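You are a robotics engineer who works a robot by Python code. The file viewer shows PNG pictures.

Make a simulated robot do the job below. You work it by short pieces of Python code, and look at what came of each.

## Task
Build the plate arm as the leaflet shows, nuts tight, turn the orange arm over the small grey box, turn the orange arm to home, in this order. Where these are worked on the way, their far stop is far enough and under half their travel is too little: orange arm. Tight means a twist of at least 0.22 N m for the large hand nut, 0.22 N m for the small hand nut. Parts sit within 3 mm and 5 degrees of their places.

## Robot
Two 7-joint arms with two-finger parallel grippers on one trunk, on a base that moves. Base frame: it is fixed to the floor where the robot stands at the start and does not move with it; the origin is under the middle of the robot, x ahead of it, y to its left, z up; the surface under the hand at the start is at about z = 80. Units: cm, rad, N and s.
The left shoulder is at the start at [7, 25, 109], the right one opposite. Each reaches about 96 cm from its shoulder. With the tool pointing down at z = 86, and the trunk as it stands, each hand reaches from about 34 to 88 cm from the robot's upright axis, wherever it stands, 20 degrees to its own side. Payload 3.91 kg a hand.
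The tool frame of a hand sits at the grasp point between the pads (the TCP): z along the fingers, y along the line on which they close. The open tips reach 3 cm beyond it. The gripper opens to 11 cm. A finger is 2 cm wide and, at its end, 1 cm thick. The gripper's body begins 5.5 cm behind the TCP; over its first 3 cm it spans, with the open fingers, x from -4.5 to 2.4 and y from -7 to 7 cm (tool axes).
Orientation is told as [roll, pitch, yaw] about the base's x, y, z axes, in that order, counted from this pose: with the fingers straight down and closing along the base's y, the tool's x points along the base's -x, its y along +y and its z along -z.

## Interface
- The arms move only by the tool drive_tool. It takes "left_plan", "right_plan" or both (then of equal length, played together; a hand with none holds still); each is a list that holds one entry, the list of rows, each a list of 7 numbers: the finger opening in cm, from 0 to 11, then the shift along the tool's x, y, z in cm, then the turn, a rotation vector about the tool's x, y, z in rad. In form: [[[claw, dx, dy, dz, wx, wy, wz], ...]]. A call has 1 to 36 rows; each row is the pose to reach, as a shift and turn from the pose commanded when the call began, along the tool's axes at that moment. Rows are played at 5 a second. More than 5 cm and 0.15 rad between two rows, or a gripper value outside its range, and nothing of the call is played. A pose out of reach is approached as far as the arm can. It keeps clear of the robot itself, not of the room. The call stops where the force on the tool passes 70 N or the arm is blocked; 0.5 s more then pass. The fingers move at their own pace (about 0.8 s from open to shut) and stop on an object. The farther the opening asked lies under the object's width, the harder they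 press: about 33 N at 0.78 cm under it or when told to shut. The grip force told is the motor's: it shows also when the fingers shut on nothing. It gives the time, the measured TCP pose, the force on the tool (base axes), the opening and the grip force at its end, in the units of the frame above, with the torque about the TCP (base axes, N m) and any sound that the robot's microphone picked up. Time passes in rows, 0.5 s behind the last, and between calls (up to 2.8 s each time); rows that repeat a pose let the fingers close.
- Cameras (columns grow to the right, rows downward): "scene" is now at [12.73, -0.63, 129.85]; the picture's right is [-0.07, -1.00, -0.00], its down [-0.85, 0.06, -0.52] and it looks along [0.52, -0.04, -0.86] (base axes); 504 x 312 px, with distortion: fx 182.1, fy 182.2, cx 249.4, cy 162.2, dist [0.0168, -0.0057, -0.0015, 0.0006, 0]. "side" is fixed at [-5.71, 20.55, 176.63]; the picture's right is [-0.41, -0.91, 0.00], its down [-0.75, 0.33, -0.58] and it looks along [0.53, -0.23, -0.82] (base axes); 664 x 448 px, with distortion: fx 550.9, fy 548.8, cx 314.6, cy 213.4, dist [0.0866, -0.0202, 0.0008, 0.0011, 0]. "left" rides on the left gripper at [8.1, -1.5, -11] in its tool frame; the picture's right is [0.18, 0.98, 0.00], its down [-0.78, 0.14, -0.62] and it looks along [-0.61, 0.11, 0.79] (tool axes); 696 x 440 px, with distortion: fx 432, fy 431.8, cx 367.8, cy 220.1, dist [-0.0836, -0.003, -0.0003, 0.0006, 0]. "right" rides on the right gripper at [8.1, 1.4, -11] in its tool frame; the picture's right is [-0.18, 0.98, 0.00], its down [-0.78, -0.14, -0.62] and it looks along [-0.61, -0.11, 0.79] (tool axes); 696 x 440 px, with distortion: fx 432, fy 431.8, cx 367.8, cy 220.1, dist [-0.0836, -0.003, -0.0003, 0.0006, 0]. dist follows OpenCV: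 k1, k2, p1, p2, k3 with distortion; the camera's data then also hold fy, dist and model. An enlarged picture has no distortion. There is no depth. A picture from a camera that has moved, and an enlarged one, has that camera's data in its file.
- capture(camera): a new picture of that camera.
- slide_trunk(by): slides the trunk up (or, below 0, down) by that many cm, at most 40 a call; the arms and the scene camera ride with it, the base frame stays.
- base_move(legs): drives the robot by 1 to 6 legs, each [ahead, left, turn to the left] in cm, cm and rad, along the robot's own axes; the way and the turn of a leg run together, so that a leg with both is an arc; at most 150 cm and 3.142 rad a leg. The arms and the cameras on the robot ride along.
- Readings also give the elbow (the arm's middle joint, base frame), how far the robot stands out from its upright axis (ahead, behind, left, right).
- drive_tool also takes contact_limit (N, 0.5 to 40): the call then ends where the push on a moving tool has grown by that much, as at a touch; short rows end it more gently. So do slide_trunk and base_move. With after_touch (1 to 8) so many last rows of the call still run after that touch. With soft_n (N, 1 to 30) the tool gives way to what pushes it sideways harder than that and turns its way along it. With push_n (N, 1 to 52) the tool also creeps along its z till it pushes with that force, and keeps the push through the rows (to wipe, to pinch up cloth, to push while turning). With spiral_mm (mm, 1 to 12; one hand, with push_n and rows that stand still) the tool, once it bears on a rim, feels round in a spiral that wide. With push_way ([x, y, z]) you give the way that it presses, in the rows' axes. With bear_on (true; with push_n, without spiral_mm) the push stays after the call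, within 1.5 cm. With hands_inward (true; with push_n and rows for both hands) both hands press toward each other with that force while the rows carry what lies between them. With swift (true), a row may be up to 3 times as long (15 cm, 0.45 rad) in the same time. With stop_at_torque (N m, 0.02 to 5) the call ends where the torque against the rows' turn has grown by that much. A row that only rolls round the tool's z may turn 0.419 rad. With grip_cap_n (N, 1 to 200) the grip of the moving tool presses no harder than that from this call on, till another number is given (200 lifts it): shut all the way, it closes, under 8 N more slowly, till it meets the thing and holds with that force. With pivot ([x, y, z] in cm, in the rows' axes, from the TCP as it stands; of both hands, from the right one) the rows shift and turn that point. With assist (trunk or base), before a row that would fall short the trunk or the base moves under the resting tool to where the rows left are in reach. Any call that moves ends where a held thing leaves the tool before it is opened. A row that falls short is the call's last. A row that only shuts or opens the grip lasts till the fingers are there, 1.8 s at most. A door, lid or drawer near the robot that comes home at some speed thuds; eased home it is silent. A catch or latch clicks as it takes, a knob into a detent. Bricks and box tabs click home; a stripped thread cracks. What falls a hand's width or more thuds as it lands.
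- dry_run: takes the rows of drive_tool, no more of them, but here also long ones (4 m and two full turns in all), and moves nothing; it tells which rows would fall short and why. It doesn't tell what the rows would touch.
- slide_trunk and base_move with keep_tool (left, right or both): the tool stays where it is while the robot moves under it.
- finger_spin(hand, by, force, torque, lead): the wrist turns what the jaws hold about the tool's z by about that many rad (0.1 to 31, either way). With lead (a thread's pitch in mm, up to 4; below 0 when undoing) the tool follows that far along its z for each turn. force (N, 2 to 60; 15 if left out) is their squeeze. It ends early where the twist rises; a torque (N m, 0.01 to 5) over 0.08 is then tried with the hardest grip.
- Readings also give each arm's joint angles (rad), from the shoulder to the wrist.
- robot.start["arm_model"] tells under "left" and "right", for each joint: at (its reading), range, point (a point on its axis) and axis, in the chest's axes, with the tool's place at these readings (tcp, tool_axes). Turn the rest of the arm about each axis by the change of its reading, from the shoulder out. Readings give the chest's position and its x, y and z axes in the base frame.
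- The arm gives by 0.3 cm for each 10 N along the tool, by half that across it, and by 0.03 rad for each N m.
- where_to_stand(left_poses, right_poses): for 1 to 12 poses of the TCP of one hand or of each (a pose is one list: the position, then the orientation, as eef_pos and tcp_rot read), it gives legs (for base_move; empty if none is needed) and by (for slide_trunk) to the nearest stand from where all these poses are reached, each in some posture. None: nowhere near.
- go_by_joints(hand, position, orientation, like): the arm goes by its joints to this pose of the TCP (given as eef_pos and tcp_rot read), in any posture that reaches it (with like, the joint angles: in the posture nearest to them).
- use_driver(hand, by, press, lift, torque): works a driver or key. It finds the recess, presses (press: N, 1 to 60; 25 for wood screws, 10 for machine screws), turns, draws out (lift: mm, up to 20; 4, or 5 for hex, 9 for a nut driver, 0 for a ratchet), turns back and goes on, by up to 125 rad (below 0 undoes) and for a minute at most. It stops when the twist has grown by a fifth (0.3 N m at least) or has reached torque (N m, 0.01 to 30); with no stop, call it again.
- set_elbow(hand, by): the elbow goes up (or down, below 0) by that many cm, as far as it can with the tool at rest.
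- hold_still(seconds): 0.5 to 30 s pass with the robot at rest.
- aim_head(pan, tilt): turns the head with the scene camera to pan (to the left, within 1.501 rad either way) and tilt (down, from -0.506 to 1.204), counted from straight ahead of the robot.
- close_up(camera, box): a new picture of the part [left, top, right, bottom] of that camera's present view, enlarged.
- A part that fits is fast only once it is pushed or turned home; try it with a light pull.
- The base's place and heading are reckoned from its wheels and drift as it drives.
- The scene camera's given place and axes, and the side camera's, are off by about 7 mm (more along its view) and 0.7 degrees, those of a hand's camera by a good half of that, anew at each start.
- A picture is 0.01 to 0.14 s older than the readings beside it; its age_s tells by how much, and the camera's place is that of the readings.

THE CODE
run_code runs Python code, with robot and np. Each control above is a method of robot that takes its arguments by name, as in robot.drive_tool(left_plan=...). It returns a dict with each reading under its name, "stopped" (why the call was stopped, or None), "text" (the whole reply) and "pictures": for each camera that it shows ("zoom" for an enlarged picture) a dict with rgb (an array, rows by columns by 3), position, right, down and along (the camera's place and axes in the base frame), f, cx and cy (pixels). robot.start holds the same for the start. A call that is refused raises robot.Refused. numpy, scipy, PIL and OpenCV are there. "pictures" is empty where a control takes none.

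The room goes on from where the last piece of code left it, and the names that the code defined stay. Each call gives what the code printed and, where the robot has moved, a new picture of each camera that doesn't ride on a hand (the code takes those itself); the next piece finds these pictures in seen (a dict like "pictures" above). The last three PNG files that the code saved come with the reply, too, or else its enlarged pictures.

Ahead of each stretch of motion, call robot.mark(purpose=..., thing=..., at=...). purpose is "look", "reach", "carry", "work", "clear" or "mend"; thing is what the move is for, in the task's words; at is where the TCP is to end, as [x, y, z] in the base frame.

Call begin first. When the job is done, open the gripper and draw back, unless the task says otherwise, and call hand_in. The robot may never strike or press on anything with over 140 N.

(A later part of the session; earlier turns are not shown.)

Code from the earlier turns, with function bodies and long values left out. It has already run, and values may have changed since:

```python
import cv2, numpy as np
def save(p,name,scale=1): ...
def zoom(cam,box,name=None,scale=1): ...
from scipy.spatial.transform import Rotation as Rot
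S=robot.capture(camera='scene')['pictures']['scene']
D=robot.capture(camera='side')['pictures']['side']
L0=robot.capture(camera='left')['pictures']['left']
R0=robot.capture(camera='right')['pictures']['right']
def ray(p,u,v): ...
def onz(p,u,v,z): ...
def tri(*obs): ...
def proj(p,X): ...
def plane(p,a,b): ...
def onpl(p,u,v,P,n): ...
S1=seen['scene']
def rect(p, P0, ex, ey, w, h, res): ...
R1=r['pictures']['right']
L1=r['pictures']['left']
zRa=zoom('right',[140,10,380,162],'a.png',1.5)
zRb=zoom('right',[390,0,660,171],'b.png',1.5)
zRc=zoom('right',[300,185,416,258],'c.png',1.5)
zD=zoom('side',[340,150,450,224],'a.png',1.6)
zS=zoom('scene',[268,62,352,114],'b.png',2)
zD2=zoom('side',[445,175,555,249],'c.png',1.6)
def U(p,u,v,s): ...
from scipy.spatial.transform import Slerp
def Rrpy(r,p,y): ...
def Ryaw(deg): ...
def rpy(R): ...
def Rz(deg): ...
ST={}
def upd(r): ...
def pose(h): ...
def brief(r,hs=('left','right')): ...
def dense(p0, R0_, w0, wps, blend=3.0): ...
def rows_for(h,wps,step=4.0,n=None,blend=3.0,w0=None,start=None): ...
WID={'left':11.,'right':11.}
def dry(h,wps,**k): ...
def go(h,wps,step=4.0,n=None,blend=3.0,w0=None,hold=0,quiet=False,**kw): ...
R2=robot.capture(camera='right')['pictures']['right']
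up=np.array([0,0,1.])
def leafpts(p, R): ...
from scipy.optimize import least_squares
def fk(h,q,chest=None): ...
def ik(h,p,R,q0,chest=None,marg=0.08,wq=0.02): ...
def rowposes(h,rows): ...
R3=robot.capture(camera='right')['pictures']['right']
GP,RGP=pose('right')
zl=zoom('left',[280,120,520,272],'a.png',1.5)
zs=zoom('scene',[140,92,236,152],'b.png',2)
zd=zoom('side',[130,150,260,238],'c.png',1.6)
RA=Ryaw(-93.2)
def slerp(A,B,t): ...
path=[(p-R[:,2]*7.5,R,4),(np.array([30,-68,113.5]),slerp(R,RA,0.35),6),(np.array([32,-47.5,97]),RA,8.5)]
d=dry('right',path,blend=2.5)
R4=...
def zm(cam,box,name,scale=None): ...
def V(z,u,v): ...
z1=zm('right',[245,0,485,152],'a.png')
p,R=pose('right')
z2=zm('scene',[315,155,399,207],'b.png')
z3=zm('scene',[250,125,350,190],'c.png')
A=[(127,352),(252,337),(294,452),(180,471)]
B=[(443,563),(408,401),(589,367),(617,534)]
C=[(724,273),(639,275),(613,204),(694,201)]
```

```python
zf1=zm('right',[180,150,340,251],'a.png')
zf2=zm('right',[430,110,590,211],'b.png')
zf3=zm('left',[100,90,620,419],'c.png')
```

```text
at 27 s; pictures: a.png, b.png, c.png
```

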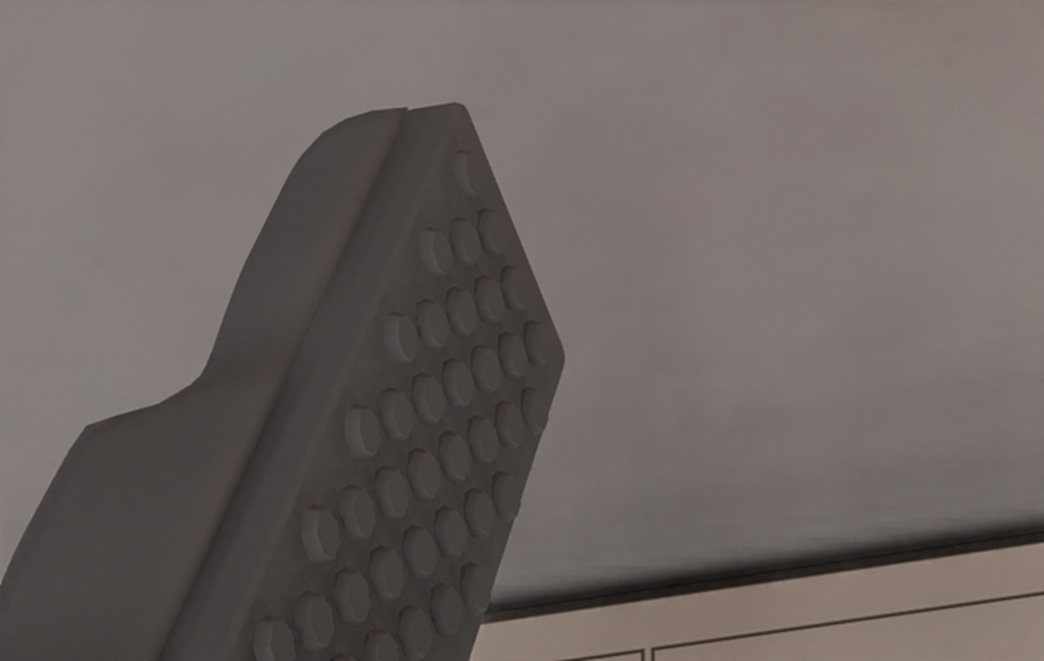

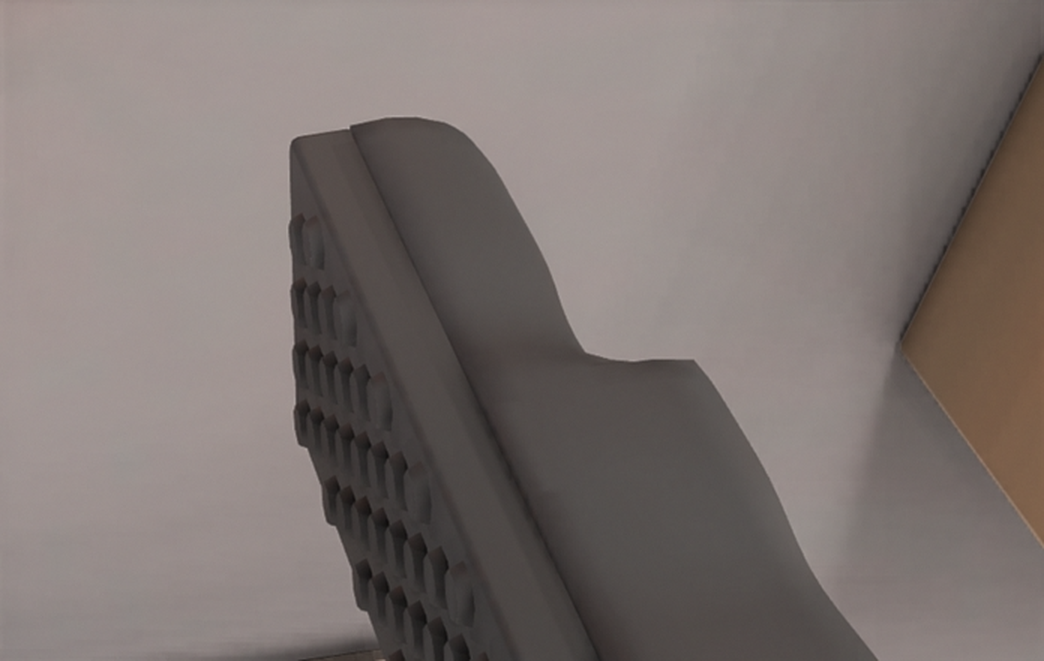

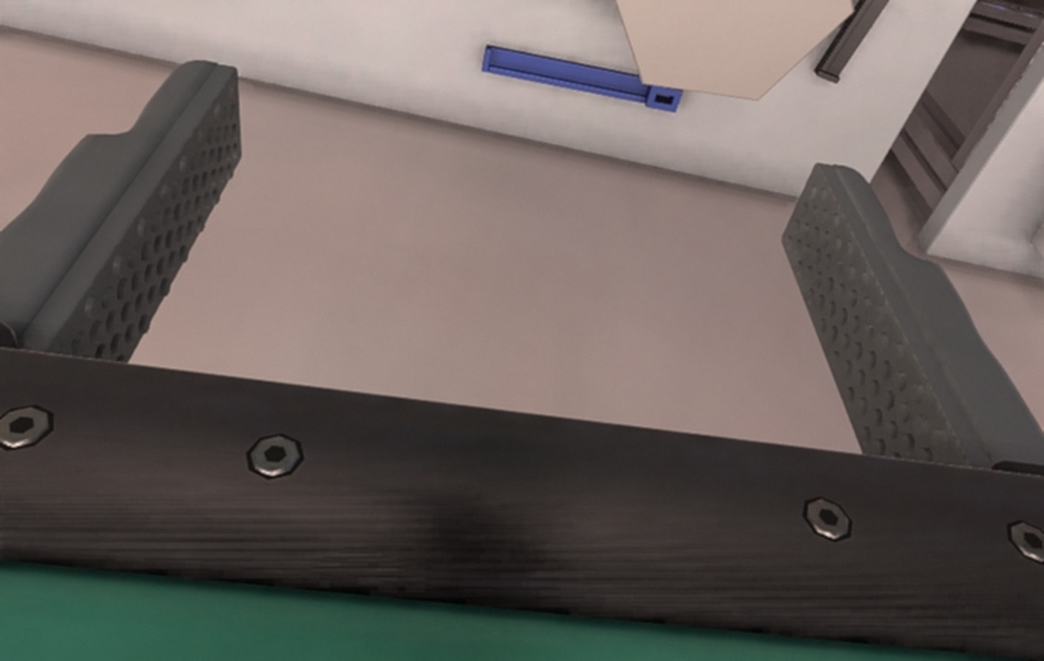

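```python
def camR(p): return np.stack([p['right'],p['down'],p['along']],1).astype(float)
def nomR(h):
    s=1 if h=='right' else -1
    al=np.array([-0.606,-0.110*s,0.788]);al/=np.linalg.norm(al)
    ri=np.array([-0.1786*s,0.9839,0.0]);ri-=al*(ri@al);ri/=np.linalg.norm(ri)
    return np.stack([ri,np.cross(al,ri),al],1)
NOMP={'right':np.array([8.05,1.46,-11.15]),'left':np.array([8.05,-1.46,-11.05])}
def tray(h,p,u,v):
    o,d=ray(p,u,v);return NOMP[h],nomR(h)@camR(p).T@d
def onY(h,ob,y):
    o,d=tray(h,*ob);return o+d*(y-o[1])/d[1]
def onZ(h,ob,z):
    o,d=tray(h,*ob);return o+d*(z-o[2])/d[2]
for nm,a,b in [('notch',(406,107),(350,126)),('front',(466,101),(290,137)),('back',(567,358),(296,442))]:
    print(nm,onZ('right',V(zf1,*a),3),onZ('right',V(zf2,*b),3))
for nm,a,b in [('notch',(218,64),(834,165)),('front',(237,66),(817,162)),('back',(242,156),(781,239))]:
    print('L',nm,onZ('left',V(zf3,*a),3),onZ('left',V(zf3,*b),3))
print([onZ('right',U(R4,*uv,1.5),-5.5) for uv in [(175,524),(313,513),(710,470),(886,448)]])
print([onZ('left',U(L1,*uv,1.5),-5.5) for uv in [(157,457),(345,483),(775,531),(926,545)]])
```

```text
notch [ 0.631 -4.799  3.   ] [0.583 4.369 3.   ]
front [ 0.606 -4.435  3.   ] [0.575 4.032 3.   ]
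back [-1.298 -4.452  3.   ] [-1.494  4.014  3.   ]
L notch [ 0.661 -6.126  3.   ] [0.64  5.855 3.   ]
L front [ 0.683 -5.784  3.   ] [0.646 5.494 3.   ]
L back [-1.259 -5.774  3.   ] [-1.301  5.471  3.   ]
[array([ 1.041, -5.656, -5.5  ]), array([ 1.003, -3.356, -5.5  ]), array([ 0.979,  2.336, -5.5  ]), array([ 0.957,  4.686, -5.5  ])]
[array([ 0.706, -5.525, -5.5  ]), array([ 0.696, -2.978, -5.5  ]), array([ 0.682,  3.208, -5.5  ]), array([ 0.656,  5.778, -5.5  ])]
at 27 s; pictures: none, as the robot has not moved
```

```python
for P,p_,e in [(R0,[46.16,-32.01,108.08],[0.001,0.001,0.001]),(R1,[35.39,-32.09,108.0],[0.003,0.001,0.001]),(R2,[30.56,-14.89,111.54],np.radians([-29,-0.1,-93.7])),(R3,GP,rpy(RGP)),(R4,pose('right')[0],ST['right_tcp_rot'])]:
    Rt=camR(P)@nomR('right').T
    print(Rt.T@(P['position']-np.array(p_)),np.degrees(Rot.from_matrix(Rrpy(*e).T@Rt).as_rotvec()))
for P,p_,e in [(L0,[56.1,10.6,115.31],[0,0.002,0.001]),(L1,[45.43,10.56,115.23],[.002,.002,.001]),(zf3,pose('left')[0],ST['left_tcp_rot'])]:
    Rt=camR(P)@nomR('left').T
    print(Rt.T@(P['position']-np.array(p_)),np.degrees(Rot.from_matrix(Rrpy(*e).T@Rt).as_rotvec()))
print(L0['position'],L1['position'],zl['position'],zf3['position'],S['position'],S1['position'],z3['position'])
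zb1=zm('scene',[135,110,245,178],'a.png')
zb2=zm('scene',[135,160,245,240],'b.png')
zb3=zm('left',[0,0,480,200],'c.png')
```

```text
[  8.03    1.392 -11.203] [-0.025  0.05   0.015]
[  8.053   1.488 -11.206] [0.08  0.093 0.197]
[  8.312   1.411 -11.17 ] [ 0.024  0.042 -0.233]
[  8.116   1.275 -11.084] [0.039 0.212 0.046]
[  7.968   1.605 -11.248] [ 0.048  0.005 -0.082]
[  7.965  -1.719 -10.959] [-0.124 -0.087  0.076]
[  8.158  -1.451 -11.189] [ 0.007 -0.013  0.145]
[  8.072  -1.488 -11.115] [0.181 0.048 0.092]
[ 48.14   8.86 126.27] [ 37.29   9.1  126.43] [ 37.22   8.91 141.43] [ 44.59   8.97 141.57] [ 12.73  -0.63 129.85] [  1.9   -0.65 129.84] [  9.21  -0.72 145.41]
at 27 s; pictures: a.png, b.png, c.png
```

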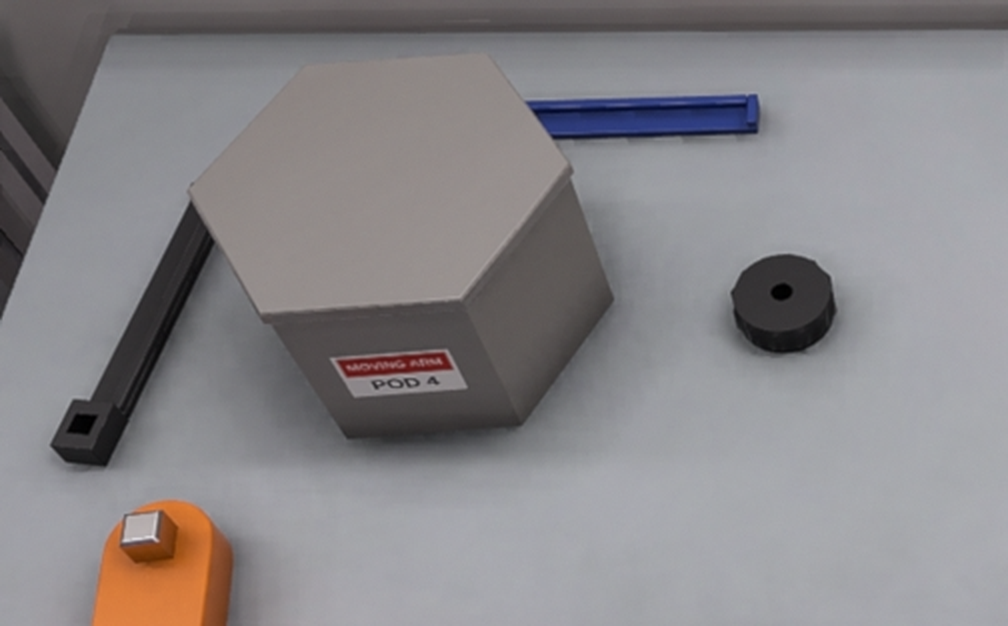

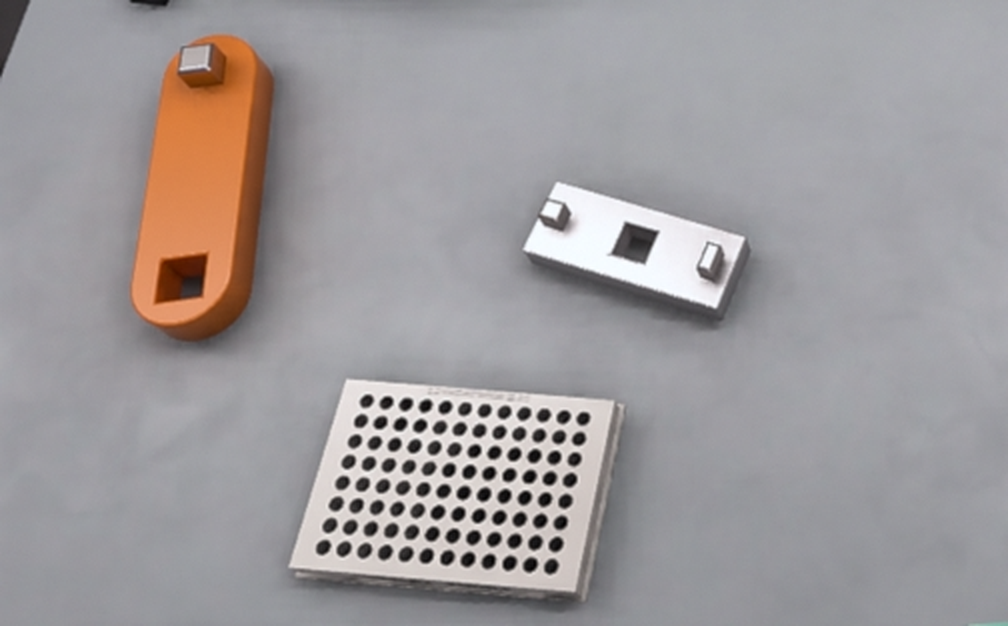

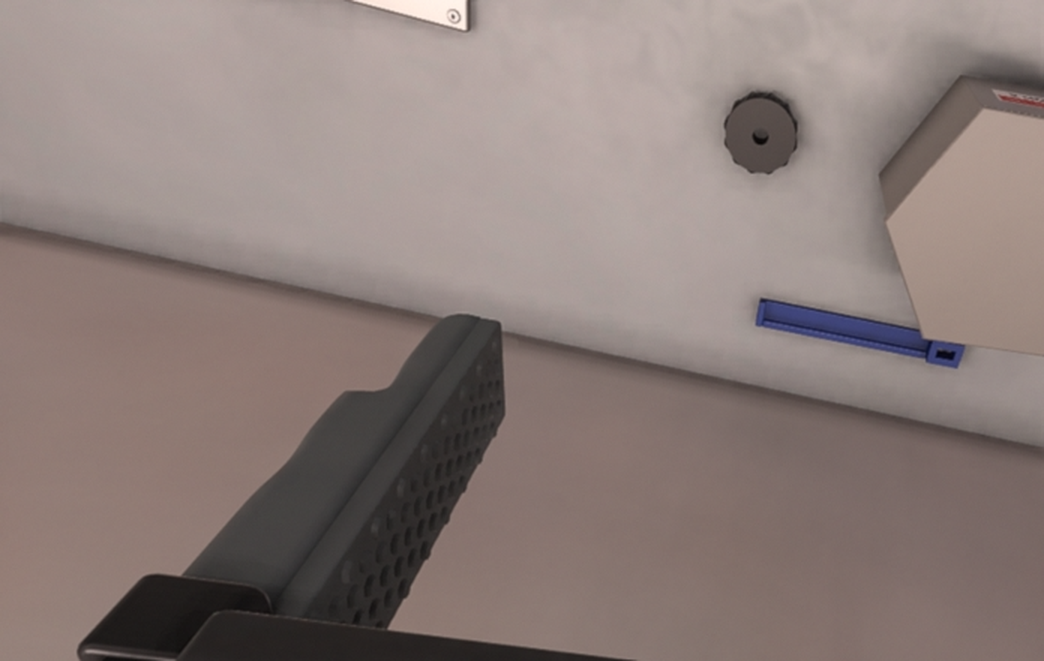

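```python
NOMP={'right':np.array([8.09,1.46,-11.15]),'left':np.array([8.09,-1.46,-11.15])}
for P,s in [(R0,1),(L0,1),(S,1),(D,1),(R1,1.5),(L1,1.5),(R2,1.5),(R3,1.5),(R4,1.5),(zl,1.5),(zs,2),(zd,1.6)]: P['s']=s
for P,c,e in [(R0,'right',0),(L0,'left',0),(S,'scene',0),(D,'side',2),(R1,'right',1),(L1,'left',1),(R2,'right',1),(zRa,'right',1),(zRb,'right',1),(zRc,'right',1),(zD,'side',2),(zD2,'side',2),(zS,'scene',1),(zl,'left',1),(zs,'scene',1),(zd,'side',2),(R4,'right',2)]: P['cam']=c;P['ep']=e
OBS=[]
def ob(P,**k):
    for nm,uv in k.items(): OBS.append((P,nm,uv))
ob(zRa,h_mm=(127,352),h_mp=(252,337),h_pp=(294,452),h_pm=(180,471),astud=(835,399))
ob(z1,h_mm=(443,563),h_mp=(408,401),h_pp=(589,367),h_pm=(617,534))
ob(z2,h_mm=(724,273),h_mp=(639,275),h_pp=(613,204),h_pm=(694,201),astud=(283,187),sNR=(18,361))
ob(zD2,astud=(348,399),h_pp=(778,287),h_pm=(882,252))
ob(z3,sNR=(660,576),sNL=(201,580),sFL=(175,207),sFR=(579,204),stud=(490,77),wnut=(739,159),astud=(869,438))
ob(zRb,sNR=(80,149),sNL=(887,50));ob(R1,sFR=(629,304));ob(zRc,wnut=(500,375))
ob(R2,sNR=(925,213),astud=(953,365))
ob(zD,stud=(539,197),wnut=(932,189),sFR=(677,356));ob(zS,stud=(458,168),wnut=(787,466))
ob(R0,stud=(599,102),wnut=(334,138.5),sFR=(408.5,110))
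ob(L1,sFL=(224,108),bnut=(485,196));ob(zb3,sFL=(453,16),bnut=(760,136),podFR=(922,337),podR=(886,219))
ob(zb1,bnut=(781,291),podFR=(488,55),podR=(572,167),podFL=(303,66),podL=(190,189))
ob(zs,bnut=(840,381),podFR=(520,117),podR=(614,236),podFL=(325,130),podL=(201,260))
ob(zl,podFR=(554,247),podR=(476,33),podFL=(798,278),podL=(990,106))
ob(zd,bnut=(881,623),podFR=(249,347),podR=(502,503))
ob(L0,bnut=(337,31.5))
FING=[('right',zf1,8.5,-1,dict(notch=(406,107),front=(466,101),back=(567,358))),('right',zf2,8.5,1,dict(notch=(350,126),front=(290,137))),
      ('left',zf3,11,-1,dict(notch=(218,64),front=(237,66),back=(242,156))),('left',zf3,11,1,dict(notch=(834,165),front=(817,162),back=(781,239)))]
SCR=[('right',R4,[(175,524),(313,513),(710,470),(886,448)]),('left',L1,[(157,457),(345,483),(775,531),(926,545)])]
CAMS=['left','right','scene','side'];CAL={c:np.zeros(6) for c in CAMS};EP={0:np.zeros(3),1:np.zeros(3),2:np.zeros(3)};LM={};STN={}
def key(P): return (P['cam'],)+tuple(np.round(P['position'],2))
def cpose(P,cal=None,ep=None,stn=None):
    cal=CAL if cal is None else cal;ep=EP if ep is None else ep;stn=STN if stn is None else stn
    Rc=camR(P);u_,_,vt=np.linalg.svd(Rc);Rc=u_@vt;o=np.array(P['position'],float);c=cal[P['cam']]
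    o=o+Rc@c[:3];Rc=Rc@Rot.from_rotvec(c[3:]).as_matrix()
    n=stn.get(key(P))
    if n is not None: o=o+n[:3];Rc=Rot.from_rotvec(n[3:]).as_matrix()@Rc
    e=ep[P.get('ep',2)];Re=Rot.from_rotvec([0,0,e[2]]).as_matrix()
    return Re@o+[e[0],e[1],0],Re@Rc
def nray(P,uv):
    o,d=ray(*V(P,*uv));d=np.linalg.solve(camR(P),d);return d/np.linalg.norm(d)
def C(P):
    o,Rc=cpose(P);Q=dict(P);Q.update(position=o,right=Rc[:,0],down=Rc[:,1],along=Rc[:,2]);return Q
def W(P,u,v): return U(C(P),u,v,P['s'])
def mount(h,cal=None):
    c=(CAL if cal is None else cal)[h];Rn=nomR(h);return NOMP[h]+Rn@c[:3],Rn@Rot.from_rotvec(c[3:]).as_matrix()
FP=np.array([3.0,0.35,0.97,0.0,0.85,-5.5,2.9,5.4]);EXTRA=[]
def BA(verbose=True):
    global FP
    names=sorted({n for _,n,_ in OBS});sts=sorted({key(P) for P,_,_ in OBS if P['cam']!='side'})
    for n in names:
        if n not in LM:
            o=[W(P,*uv) for P,m,uv in OBS if m==n];LM[n]=tri(*o)[0] if len(o)>1 else onz(*o[0],85)
    rays=[nray(P,uv) for P,_,uv in OBS]
    fr=[(h,w,sg,k,nray(P,uv)) for h,P,w,sg,d in FING for k,uv in d.items()];sr=[(h,i,nray(P,uv)) for h,P,l in SCR for i,uv in enumerate(l)]
    x0=np.r_[np.concatenate([CAL[c] for c in CAMS]),EP[0],EP[1],FP,np.concatenate([STN.get(s,np.zeros(6)) for s in sts]),np.concatenate([LM[n] for n in names])]
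    def un(x):
        cal={c:x[6*i:6*i+6] for i,c in enumerate(CAMS)};ep={0:x[24:27],1:x[27:30],2:np.zeros(3)};fp=x[30:38];k=38
        stn={s:x[k+6*i:k+6*i+6] for i,s in enumerate(sts)};k+=6*len(sts)
        return cal,ep,fp,stn,{n:x[k+3*i:k+3*i+3] for i,n in enumerate(names)}
    def ang(o,Rc,X,d):
        v=Rc.T@(X-o);return (v/v[2]-d/d[2])[:2]
    def f(x):
        cal,ep,fp,stn,lm=un(x);res=[];cp={}
        for (P,n,uv),d in zip(OBS,rays):
            if id(P) not in cp: cp[id(P)]=cpose(P,cal,ep,stn)
            o,Rc=cp[id(P)];sg=np.hypot(1.2/(P['f']*P['s']),0.02/np.linalg.norm(lm[n]-o));res.append(ang(o,Rc,lm[n],d)/sg)
        mt={h:mount(h,cal) for h in('left','right')}
        for h,w,sg,k,d in fr:
            X={'notch':[fp[2]+fp[3],sg*(w/2+fp[1]),fp[0]],'front':[fp[2],sg*w/2,fp[0]],'back':[-fp[2],sg*w/2,fp[0]]}[k];res.append(ang(*mt[h],np.array(X),d)/0.002)
        for h,i,d in sr: res.append(ang(*mt[h],np.array([fp[4],[-fp[7],-fp[6],fp[6],fp[7]][i],fp[5]]),d)/0.002)
        res.append((fp-[3,.35,1,0,.85,-5.5,2.9,5.4])/[.2,.2,.1,.05,2,2,2,2])
        for c in CAMS: res.append(cal[c]/(np.r_[[.3]*3,[.005]*3] if c in('left','right') else np.r_[.6,.6,1,[.01]*3]))
        for e in(0,1): res.append(ep[e]/[.3,.2,.003])
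        for s in sts: res.append(stn[s]/np.r_[[.06]*3,[.001]*3])
        for e in EXTRA: res.append(np.atleast_1d(e(lm)))
        return np.concatenate(res)
    s=least_squares(f,x0,loss='soft_l1',f_scale=2.,x_scale='jac');cal,ep,FP,stn,lm=un(s.x)
    CAL.update(cal);EP.update(ep);STN.update(stn);LM.update(lm)
    if verbose:
        print('cost',s.cost,len(s.fun),'fp',FP,'ep',EP[0],EP[1])
        for c in CAMS: print(c,CAL[c][:3],np.degrees(CAL[c][3:]))
        print('big',[(n,P['cam'],s.fun[2*i:2*i+2].round(1)) for i,(P,n,uv) in enumerate(OBS) if np.abs(s.fun[2*i:2*i+2]).max()>2.5])
EXTRA.append(lambda lm:np.array([lm[a][2]-lm[b][2] for a,b in[('sNR','sNL'),('sNR','sFR'),('sNR','sFL'),('h_mm','h_mp'),('h_mm','h_pp'),('h_mm','h_pm'),('podR','podL'),('podR','podFL'),('podR','podFR')]])/0.02)
import time;t=time.time();BA();print(time.time()-t)
for n,X in LM.items(): print(n,X)
print(mount('right')[0],mount('left')[0])
```

```text
cost 44.731548634633874 277 fp [ 2.716  0.354  0.956 -0.001  2.312 -6.57   2.479  4.519] ep [-0.016 -0.135 -0.   ] [-0.134 -0.154  0.001]
left [ 0.22  -0.166  0.066] [-0.158 -0.066 -0.102]
right [ 0.174 -0.139 -0.521] [-0.176 -0.004 -0.247]
scene [-0.225 -0.618  0.42 ] [-0.148  0.396 -0.201]
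side [-0.417  0.033  1.114] [ 0.425  0.435 -0.346]
big []
23.429308891296387
astud [ 39.471 -35.747  86.623]
bnut [59.551  8.083 81.663]
h_mm [ 37.211 -50.891  83.018]
h_mp [ 37.383 -48.214  83.017]
h_pm [ 39.902 -51.022  83.018]
h_pp [ 40.002 -48.373  83.01 ]
podFL [67.679 28.715 89.639]
podFR [67.912 20.503 89.636]
podL [60.498 32.521 89.638]
podR [60.879 16.244 89.636]
sFL [ 56.18  -11.45   80.966]
sFR [ 55.07  -29.857  80.969]
sNL [ 37.877 -10.269  80.971]
sNR [ 36.742 -28.668  80.968]
stud [ 48.467 -20.118  98.345]
wnut [ 56.4   -37.245  81.929]
[  8.482   1.708 -11.475] [  8.218  -1.259 -10.995]
at 27 s; pictures: none, as the robot has not moved
```

```python
EST={}
def pose(h):
    if h in EST: return EST[h][0].copy(),EST[h][1].copy()
    return np.array(ST[h+'_eef_pos'],float),Rrpy(*ST[h+'_tcp_rot'])
def rawpose(h): return np.array(ST[h+'_eef_pos'],float),Rrpy(*ST[h+'_tcp_rot'])
def campose(h,P):
    Rt=camR(P)@nomR(h).T;u_,_,vt=np.linalg.svd(Rt);Rt=u_@vt
    return np.array(P['position'])-Rt@NOMP[h],Rt
def fuse(h,pred=None):
    pr,Rr=rawpose(h);pc,Rc=campose(h,robot.capture(camera=h)['pictures'][h])
    p=(pr+pc)/2;R=slerp(Rr,Rc,.5)
    if pred is not None and np.linalg.norm(pred[0]-p)<0.35: p=(p+pred[0])/2;R=slerp(R,pred[1],.5)
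    EST[h]=(p,R);return pr,pc
def go(h,wps,step=4.0,n=None,blend=3.0,w0=None,hold=0,quiet=False,**kw):
    rows=rows_for(h,wps,step,n,blend,w0);rows+=[rows[-1]]*hold
    pred=rowposes(h,rows)[-1]
    r=upd(robot.drive_tool(**{h+'_plan':[rows]},**kw));WID[h]=rows[-1][0]
    free=r['stopped'] is None and 'push_n' not in kw and 'soft_n' not in kw
    pr,pc=fuse(h,pred if free else None)
    if not quiet: brief(r,(h,));print('  target',pred[0],'cam',pc,'est',EST[h][0])
    return r
def grip(h,w,hold=1,**kw): return go(h,[(None,None,w)],n=1,w0=w,hold=hold,**kw)
fuse('right');fuse('left')
H=np.mean([LM[k] for k in('h_mm','h_mp','h_pm','h_pp')],0);ua=np.array([np.sin(np.radians(3.3)),np.cos(np.radians(3.3)),0])
GA=H+ua*1.6;GA[2]=83.35;RA=Ryaw(-93.3)
r=go('right',[(GA+up*5,RA,8),(GA,RA,7.5)],n=7)
z4=zm('right',[200,130,540,345],'a.png')
```

```text
t 29.6 stopped: None
right pos [38.67, -47.77, 85.45] rpy deg [ -4.    0.  -92.5] F [-6.4, -4.6, 54.0] T [-0.03, 2.48, 0.35] w 7.66 gf 4.6 elbow [12.63, -64.12, 123.31] q [1.656, 1.384, -2.218, 1.925, -1.721, 1.096, -0.96]
  > right joints allow a turn about the tool's z of: [3.84, -2.094]
  target [ 38.716 -48.028  83.35 ] cam [ 38.601 -47.759  85.43 ] est [ 38.636 -47.764  85.44 ]
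at 30 s; pictures: scene, side, a.png
```

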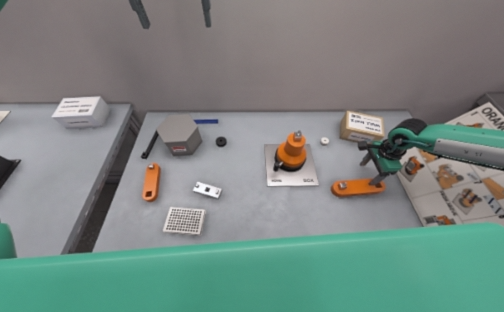

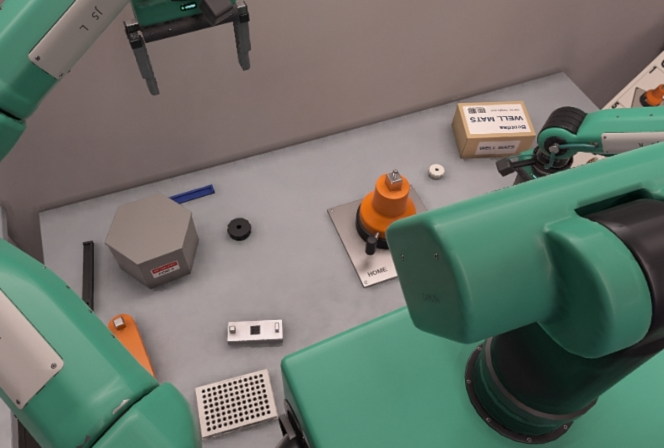

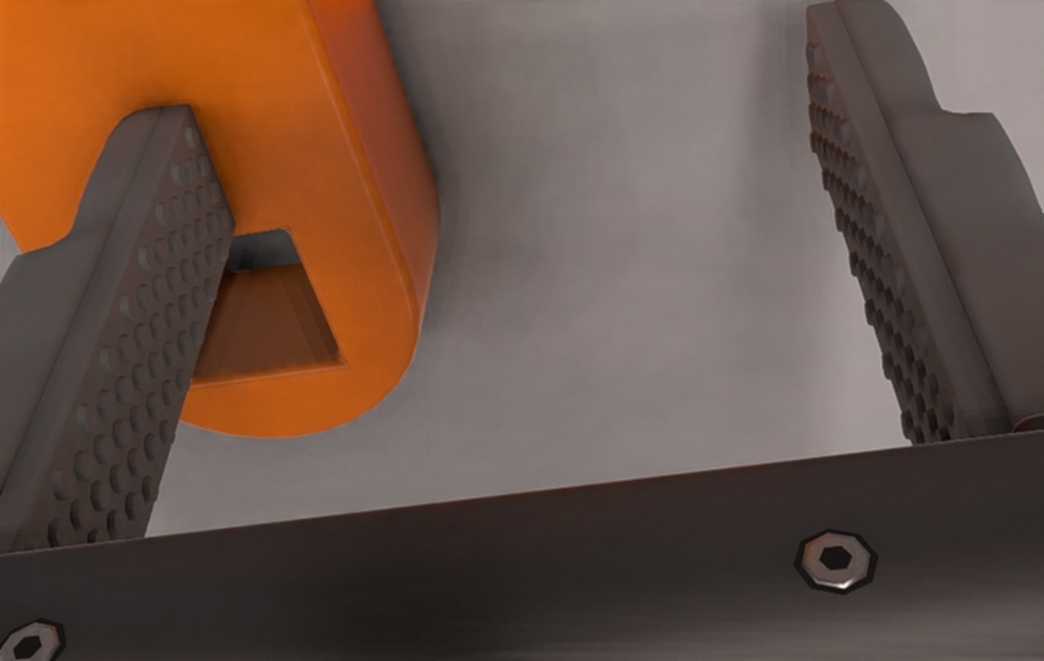

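```python
EST['right']=(GA.copy(),RA.copy())
robot.mark(purpose='mend',thing='long orange arm part',at=list((GA+up*6).round(1)))
r=go('right',[(GA+up*6,RA,8.5)],n=4)
R5=robot.capture(camera='right')['pictures']['right'];save(R5,'a.png',1.5);R5['s']=1.5;R5['cam']='right'
z5=zm('scene',[315,160,405,216],'b.png')
z6=zm('right',[150,40,450,230],'c.png')
```

```text
t 31.4 stopped: None
right pos [38.79, -47.96, 89.24] rpy deg [ -0.1  -0.1 -93.2] F [-0.2, 0.3, -0.6] T [0.0, -0.02, 0.0] w 8.42 gf 0.0 elbow [8.76, -64.83, 123.11] q [1.691, 1.482, -2.124, 2.021, -1.765, 1.176, -0.937]
  > right joints allow a turn about the tool's z of: [3.84, -1.92]
  target [ 38.716 -48.028  89.35 ] cam [ 38.949 -47.988  89.255] est [ 38.793 -48.001  89.299]
at 31 s; pictures: scene, side, a.png, b.png, c.png
```

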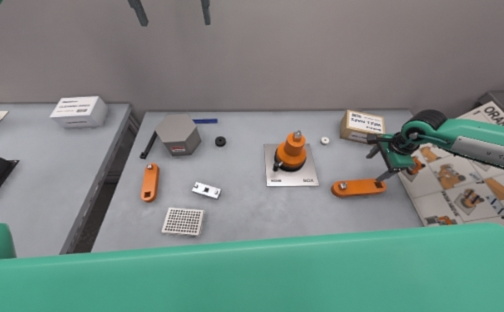

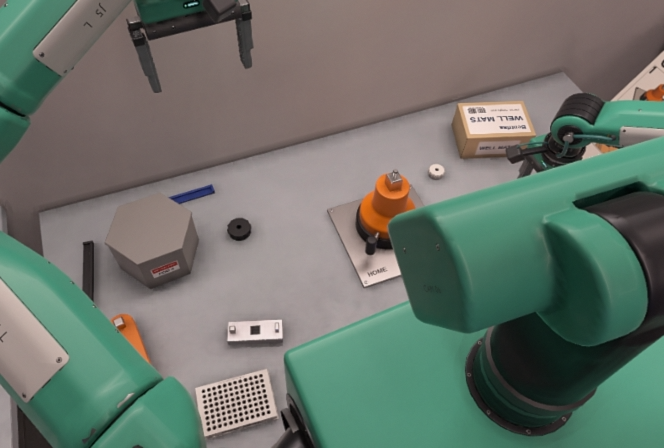

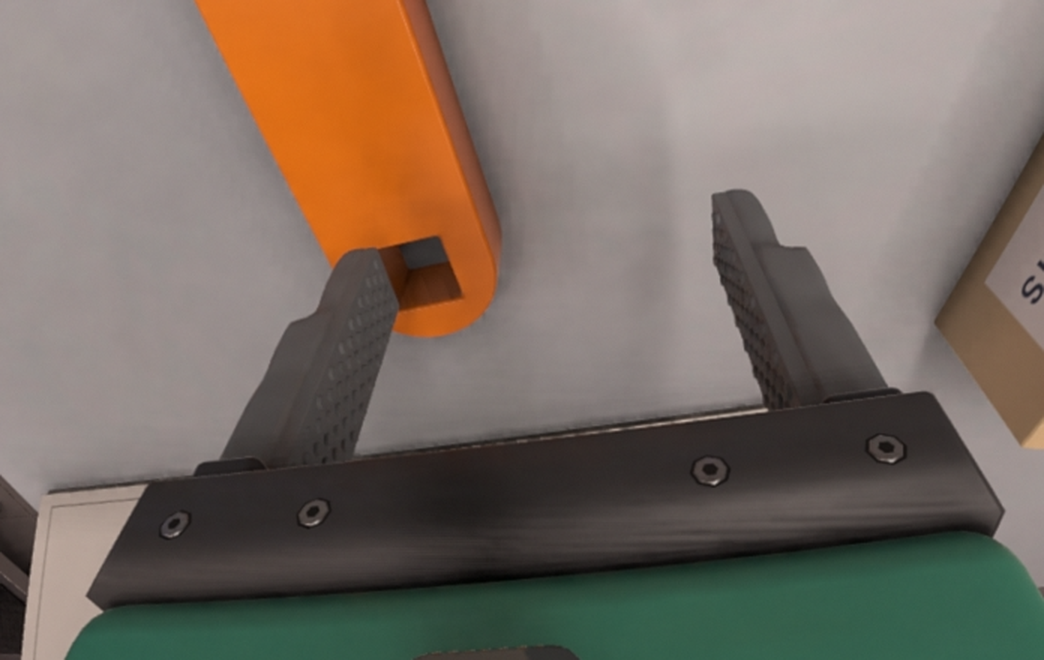

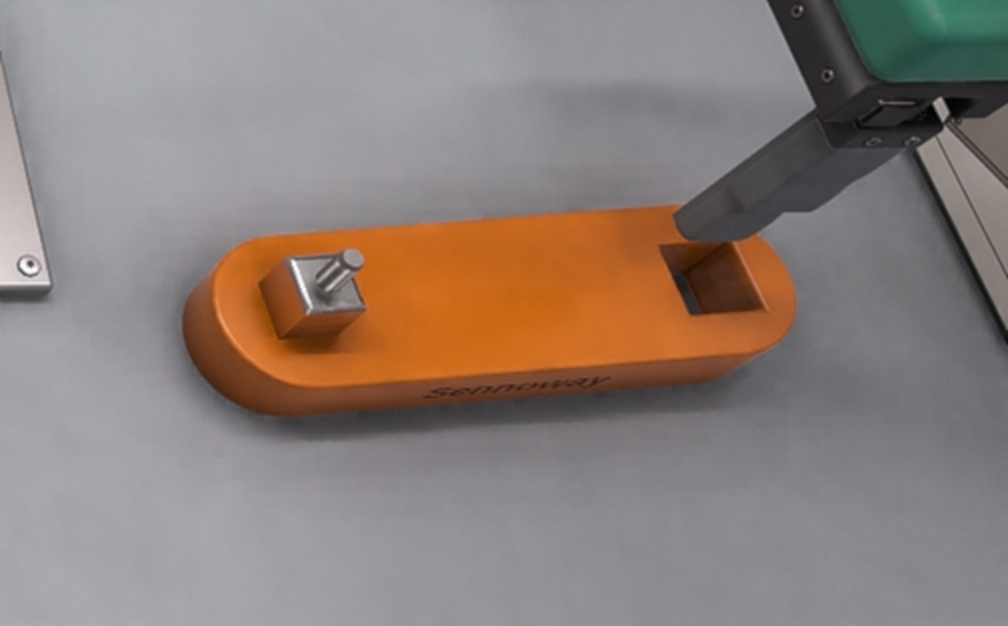

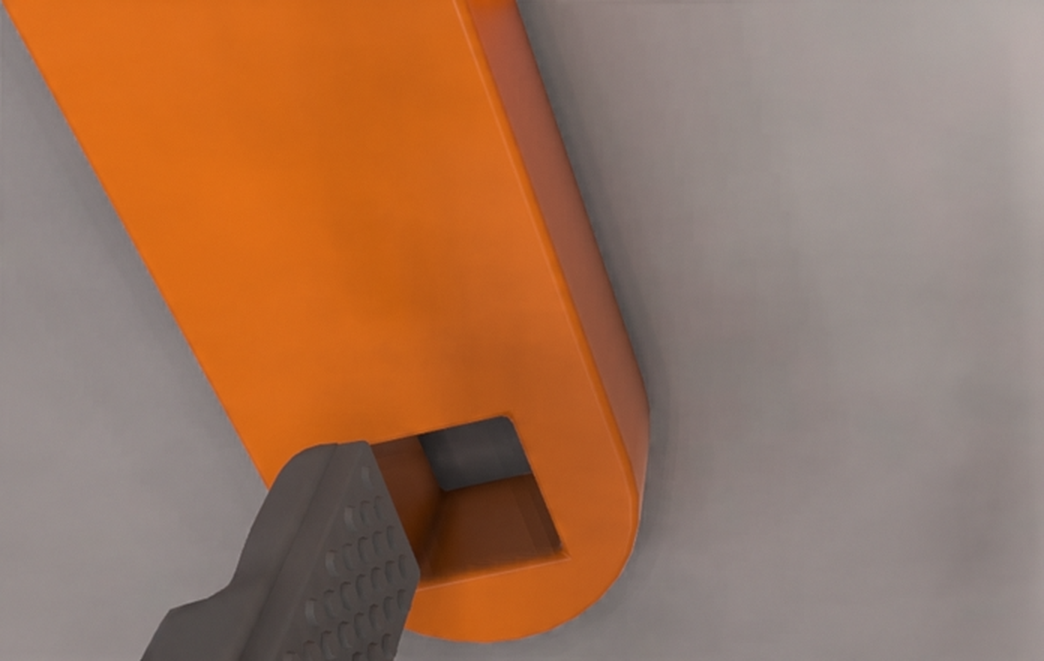

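```python
Hs=np.array([onz(*W(z5,*uv),83.0) for uv in [(658,245),(735,241),(770,310),(692,315)]]);print(Hs.mean(0),Hs,onz(*W(z5,351,259),86.62))
print([onz(*W(z6,*uv),83.0) for uv in [(515,409),(572,559)]])
l=[onz(*W(z6,*b),82.9) for b in [(3,3),(268,487)]];rr=[onz(*W(z6,*b),82.9) for b in [(468,3),(635,465)]]
print(l,rr,np.degrees(np.arctan2(*(l[0]-l[1])[:2])),np.degrees(np.arctan2(*(rr[0]-rr[1])[:2])))
```

```text
[ 33.93  -50.078  83.   ] [[ 35.193 -48.741  83.   ]
 [ 35.156 -51.363  83.   ]
 [ 32.682 -51.413  83.   ]
 [ 32.69  -48.793  83.   ]] [ 33.909 -36.152  86.62 ]
[array([ 35.411, -48.632,  83.   ]), array([ 35.393, -51.271,  83.   ])]
[array([ 31.33 , -42.166,  82.9  ]), array([ 31.432, -49.091,  82.9  ])] [array([ 36.643, -43.414,  82.9  ]), array([ 36.761, -49.952,  82.9  ])] -0.8453253676763587 -1.0355517474038225
at 31 s; pictures: none, as the robot has not moved
```

```python
GA=np.array([34.06,-48.35,83.35]);RA=Ryaw(-89.1)
robot.mark(purpose='reach',thing='long orange arm part',at=list(GA))
r=go('right',[(GA+up*5,RA,8.5),(GA+up*3.4,RA,8.5)],n=5,blend=1.5,quiet=True)
r=go('right',[(GA,RA,8)],n=6,contact_limit=6)
if r['stopped'] is None:
    r=grip('right',0)
z7=zm('right',[220,130,520,320],'a.png')
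```

```text
t 34.9 stopped: None
right pos [33.95, -48.43, 83.24] rpy deg [  0.1   0.1 -89.2] F [0.3, 0.4, 0.1] T [0.0, -0.02, 0.0] w 8.08 gf 0.0 elbow [7.11, -64.91, 122.28] q [1.553, 1.522, -2.18, 2.049, -1.897, 1.016, -0.967]
  > right joints allow a turn about the tool's z of: [3.84, -1.92]
  target [ 34.06 -48.35  83.35] cam [ 34.062 -48.452  83.356] est [ 34.033 -48.396  83.324]
t 35.9 stopped: None
right pos [34.1, -48.47, 83.2] rpy deg [  0.1  -0.3 -89.1] F [-0.9, -0.9, -0.2] T [-0.04, -0.03, 0.05] w 5.4 gf 32.8 elbow [7.31, -65.08, 122.23] q [1.552, 1.518, -2.18, 2.053, -1.906, 1.021, -0.958]
  > left_mean force: [-0.08, -0.06, 0.09]
  > right_mean force: [0.04, -0.17, 0.37]
  > right joints allow a turn about the tool's z of: [3.84, -1.92]
  target [ 34.033 -48.396  83.324] cam [ 34.032 -48.306  83.366] est [ 34.05  -48.392  83.304]
at 36 s; pictures: scene, side, a.png
```

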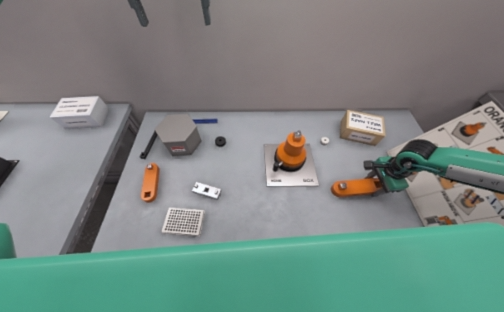

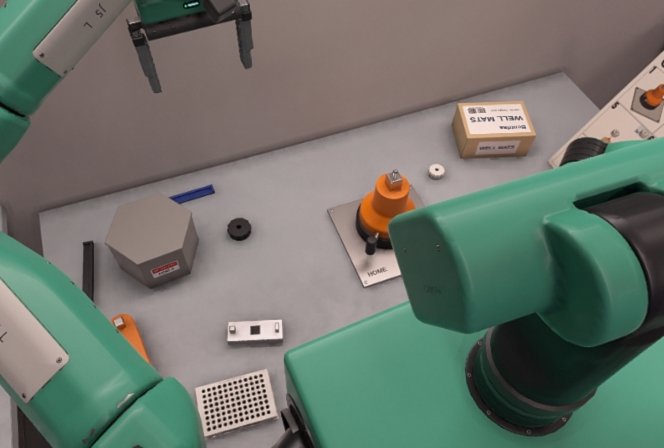

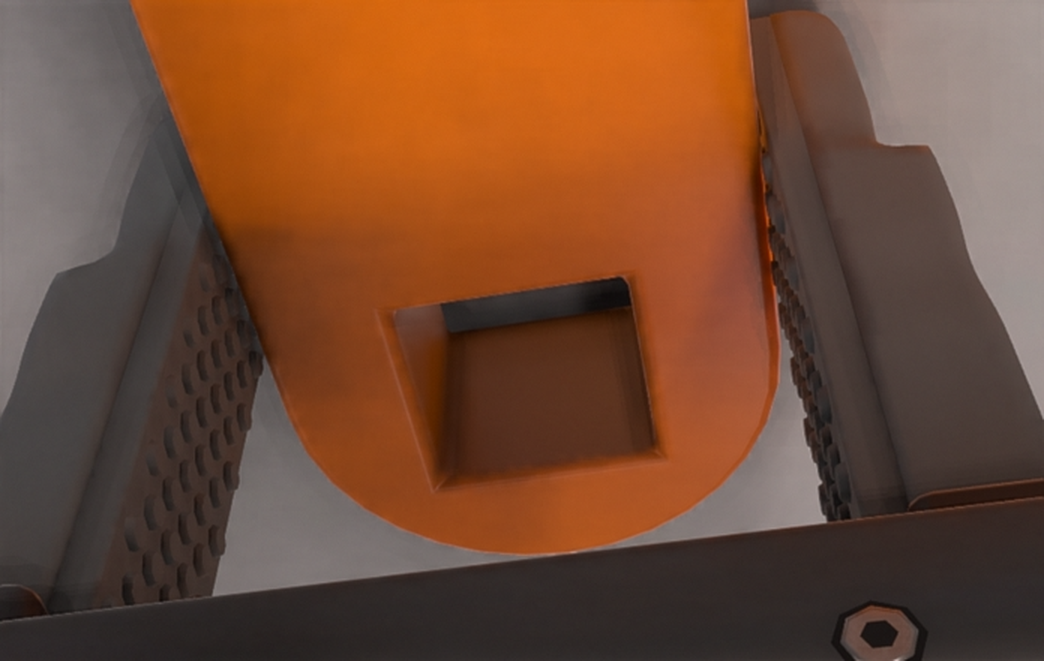

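```python
def TR_(P,u,v):
    o,Rm=mount(P['cam']);return o,Rm@nray(P,(u,v))
def TZ(P,u,v,z):
    o,d=TR_(P,u,v);return o+d*(z-o[2])/d[2]
Ht=np.array([TZ(z7,*uv,0.32) for uv in [(378,310),(638,270),(668,459),(434,492)]]);print(Ht,Ht.mean(0))
print([TZ(z7,*uv,0.4) for uv in [(130,2),(290,415),(750,2),(779,380)]])
Pg=np.array([onz(*W(z3,*uv),96.4) for uv in [(441,86),(509,86),(517,137),(449,138)]]);print(Pg,Pg.mean(0))
print(np.degrees(np.arctan2(*(Pg[0]-Pg[1]+Pg[3]-Pg[2])[:2])),np.degrees(np.arctan2(*(Pg[0]-Pg[3]+Pg[1]-Pg[2])[1::-1])))
for a,b in [((484,400),(373,356)),((593,369),(468,355)),((432,314),(359,297)),((498,323),(396,271)),((608,292),(495,270))]: print(tri(W(zD,*a),W(zS,*b)))
```

```text
[[-0.366 -1.305  0.32 ]
 [-0.322  1.35   0.32 ]
 [-2.945  1.353  0.32 ]
 [-3.    -1.287  0.32 ]] [-1.659  0.028  0.32 ]
[array([ 3.293, -2.673,  0.4  ]), array([-1.665, -2.595,  0.4  ]), array([2.348, 2.677, 0.4  ]), array([-2.078,  2.636,  0.4  ])]
[[ 49.777 -19.056  96.4  ]
 [ 49.612 -21.508  96.4  ]
 [ 47.297 -21.287  96.4  ]
 [ 47.415 -18.872  96.4  ]] [ 48.525 -20.181  96.4  ]
3.333213236494886 -4.953593595608698
(array([ 47.308, -18.889,  94.084]), array([0.011, 0.011]))
(array([ 47.073, -21.185,  94.18 ]), array([0.021, 0.021]))
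(array([ 49.689, -19.046,  93.986]), array([0.029, 0.029]))
(array([ 47.319, -18.871,  96.473]), array([0.008, 0.008]))
(array([ 47.102, -21.17 ,  96.546]), array([0.031, 0.031]))
at 36 s; pictures: none, as the robot has not moved
```

```python
AX=np.array([48.45,-20.12,0]);RT=Ryaw(-93.7)
TA=AX-RT@np.array([-1.66,0.03,0]);TA[2]=97.4
robot.mark(purpose='carry',thing='long orange arm part',at=list(TA.round(1)))
p,R=pose('right')
path=[(p+up*5,R,0),(np.array([36.5,-45,96]),None,0),(np.array([43,-32,104]),RT,0),(TA+up*7,RT,0),(TA+up*5.2,RT,0)]
d=dry('right',path,step=3.2,blend=3)
if 'every row' in d['text']: r=go('right',path,step=3.2,blend=3)
z8=zm('right',[220,130,520,320],'a.png')
z9=zm('scene',[245,95,335,151],'b.png')
z10=zm('side',[300,110,440,204],'c.png')
```

```text
17 rows: every row is in reach
t 39.8 stopped: None
right pos [48.63, -18.41, 102.75] rpy deg [ -0.3  -0.2 -93.6] F [0.7, -0.2, -3.1] T [-0.22, 0.01, -0.01] w 5.4 gf 32.7 elbow [32.98, -51.81, 128.07] q [1.721, 0.777, -1.819, 1.995, -1.532, 1.398, -0.305]
  > right joints allow a turn about the tool's z of: [3.316, -2.618]
  target [ 48.527 -18.462 102.6  ] cam [ 48.514 -18.435 102.706] est [ 48.55  -18.442 102.664]
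at 40 s; pictures: scene, side, a.png, b.png, c.png
```

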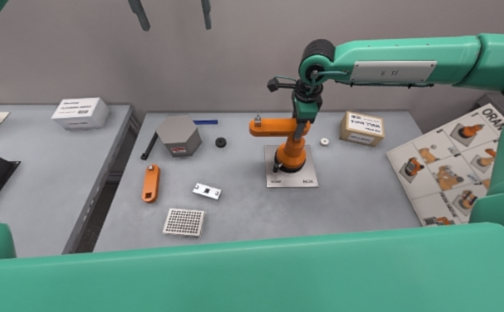

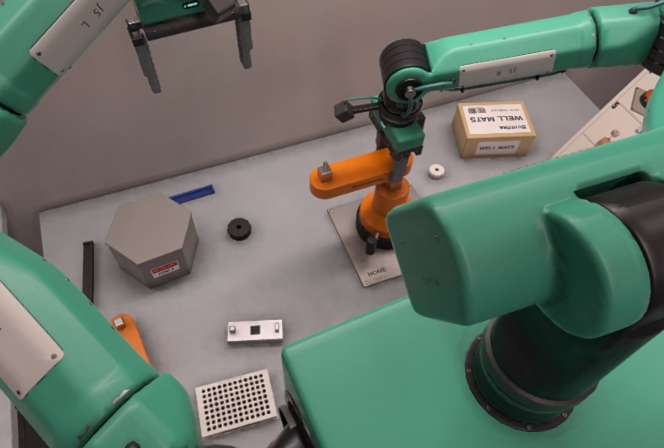

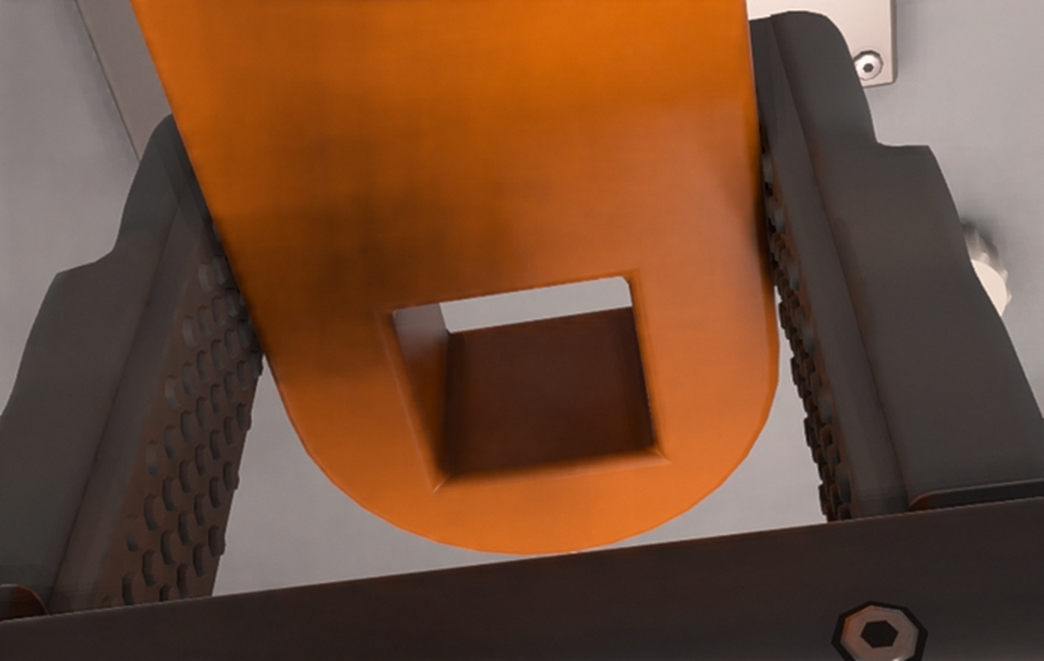

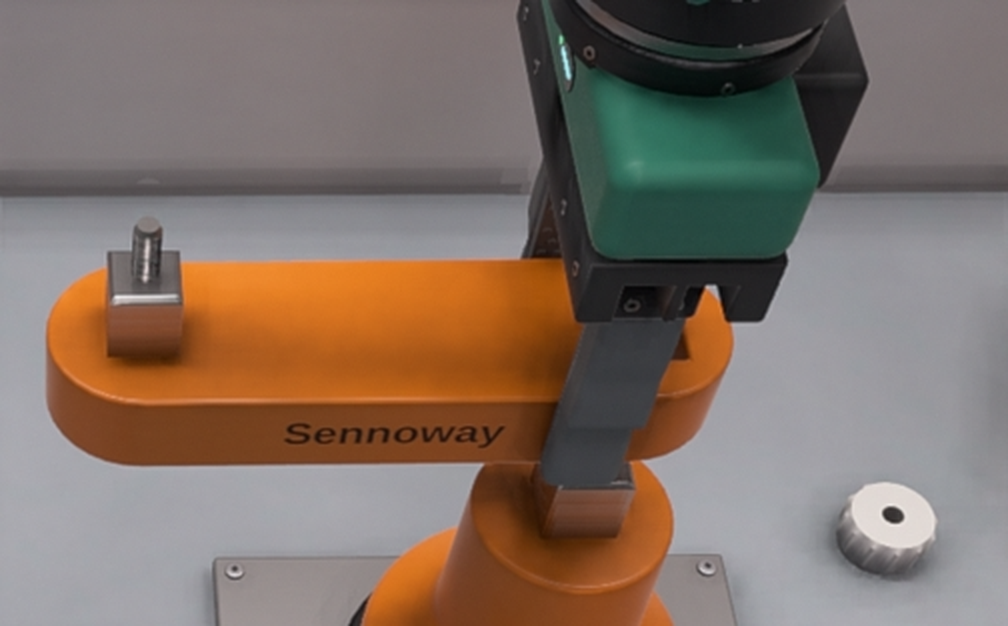

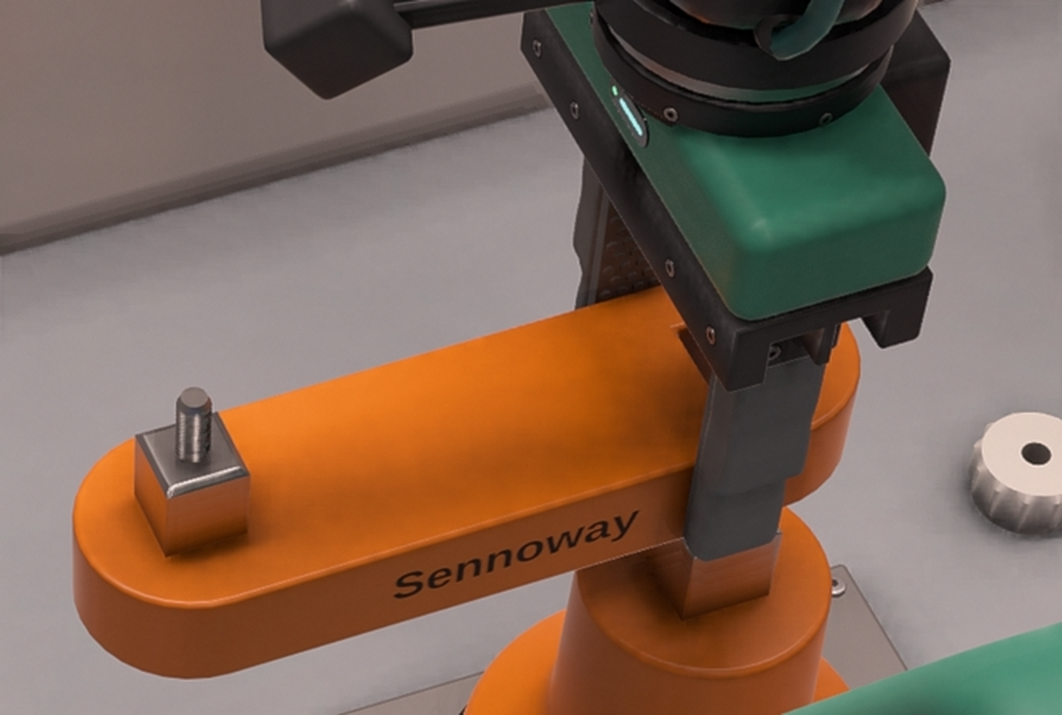

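```python
print(onz(*W(z8,868,66),LM['sFR'][2]),LM['sFR'])
a=tri(W(z9,147,226),W(z10,194,398));print('arm stud',a)
p,R=pose('right');print('in tool',R.T@(a[0]-p),'expected',-1.66+13.9,0,0.32-3.6)
print(onz(*W(z9,707,568),LM['sFR'][2]),onz(*W(z9,234,571),LM['sFR'][2]),LM['sFL'])
```

```text
[ 54.932 -29.818  80.969] [ 55.07  -29.857  80.969]
arm stud (array([ 49.211,  -6.085, 106.272]), array([0.016, 0.016]))
in tool [12.371 -0.128 -3.62 ] expected 12.24 0 -3.2800000000000002
[ 55.056 -29.738  80.969] [ 56.147 -11.37   80.969] [ 56.18  -11.45   80.966]
at 40 s; pictures: none, as the robot has not moved
```

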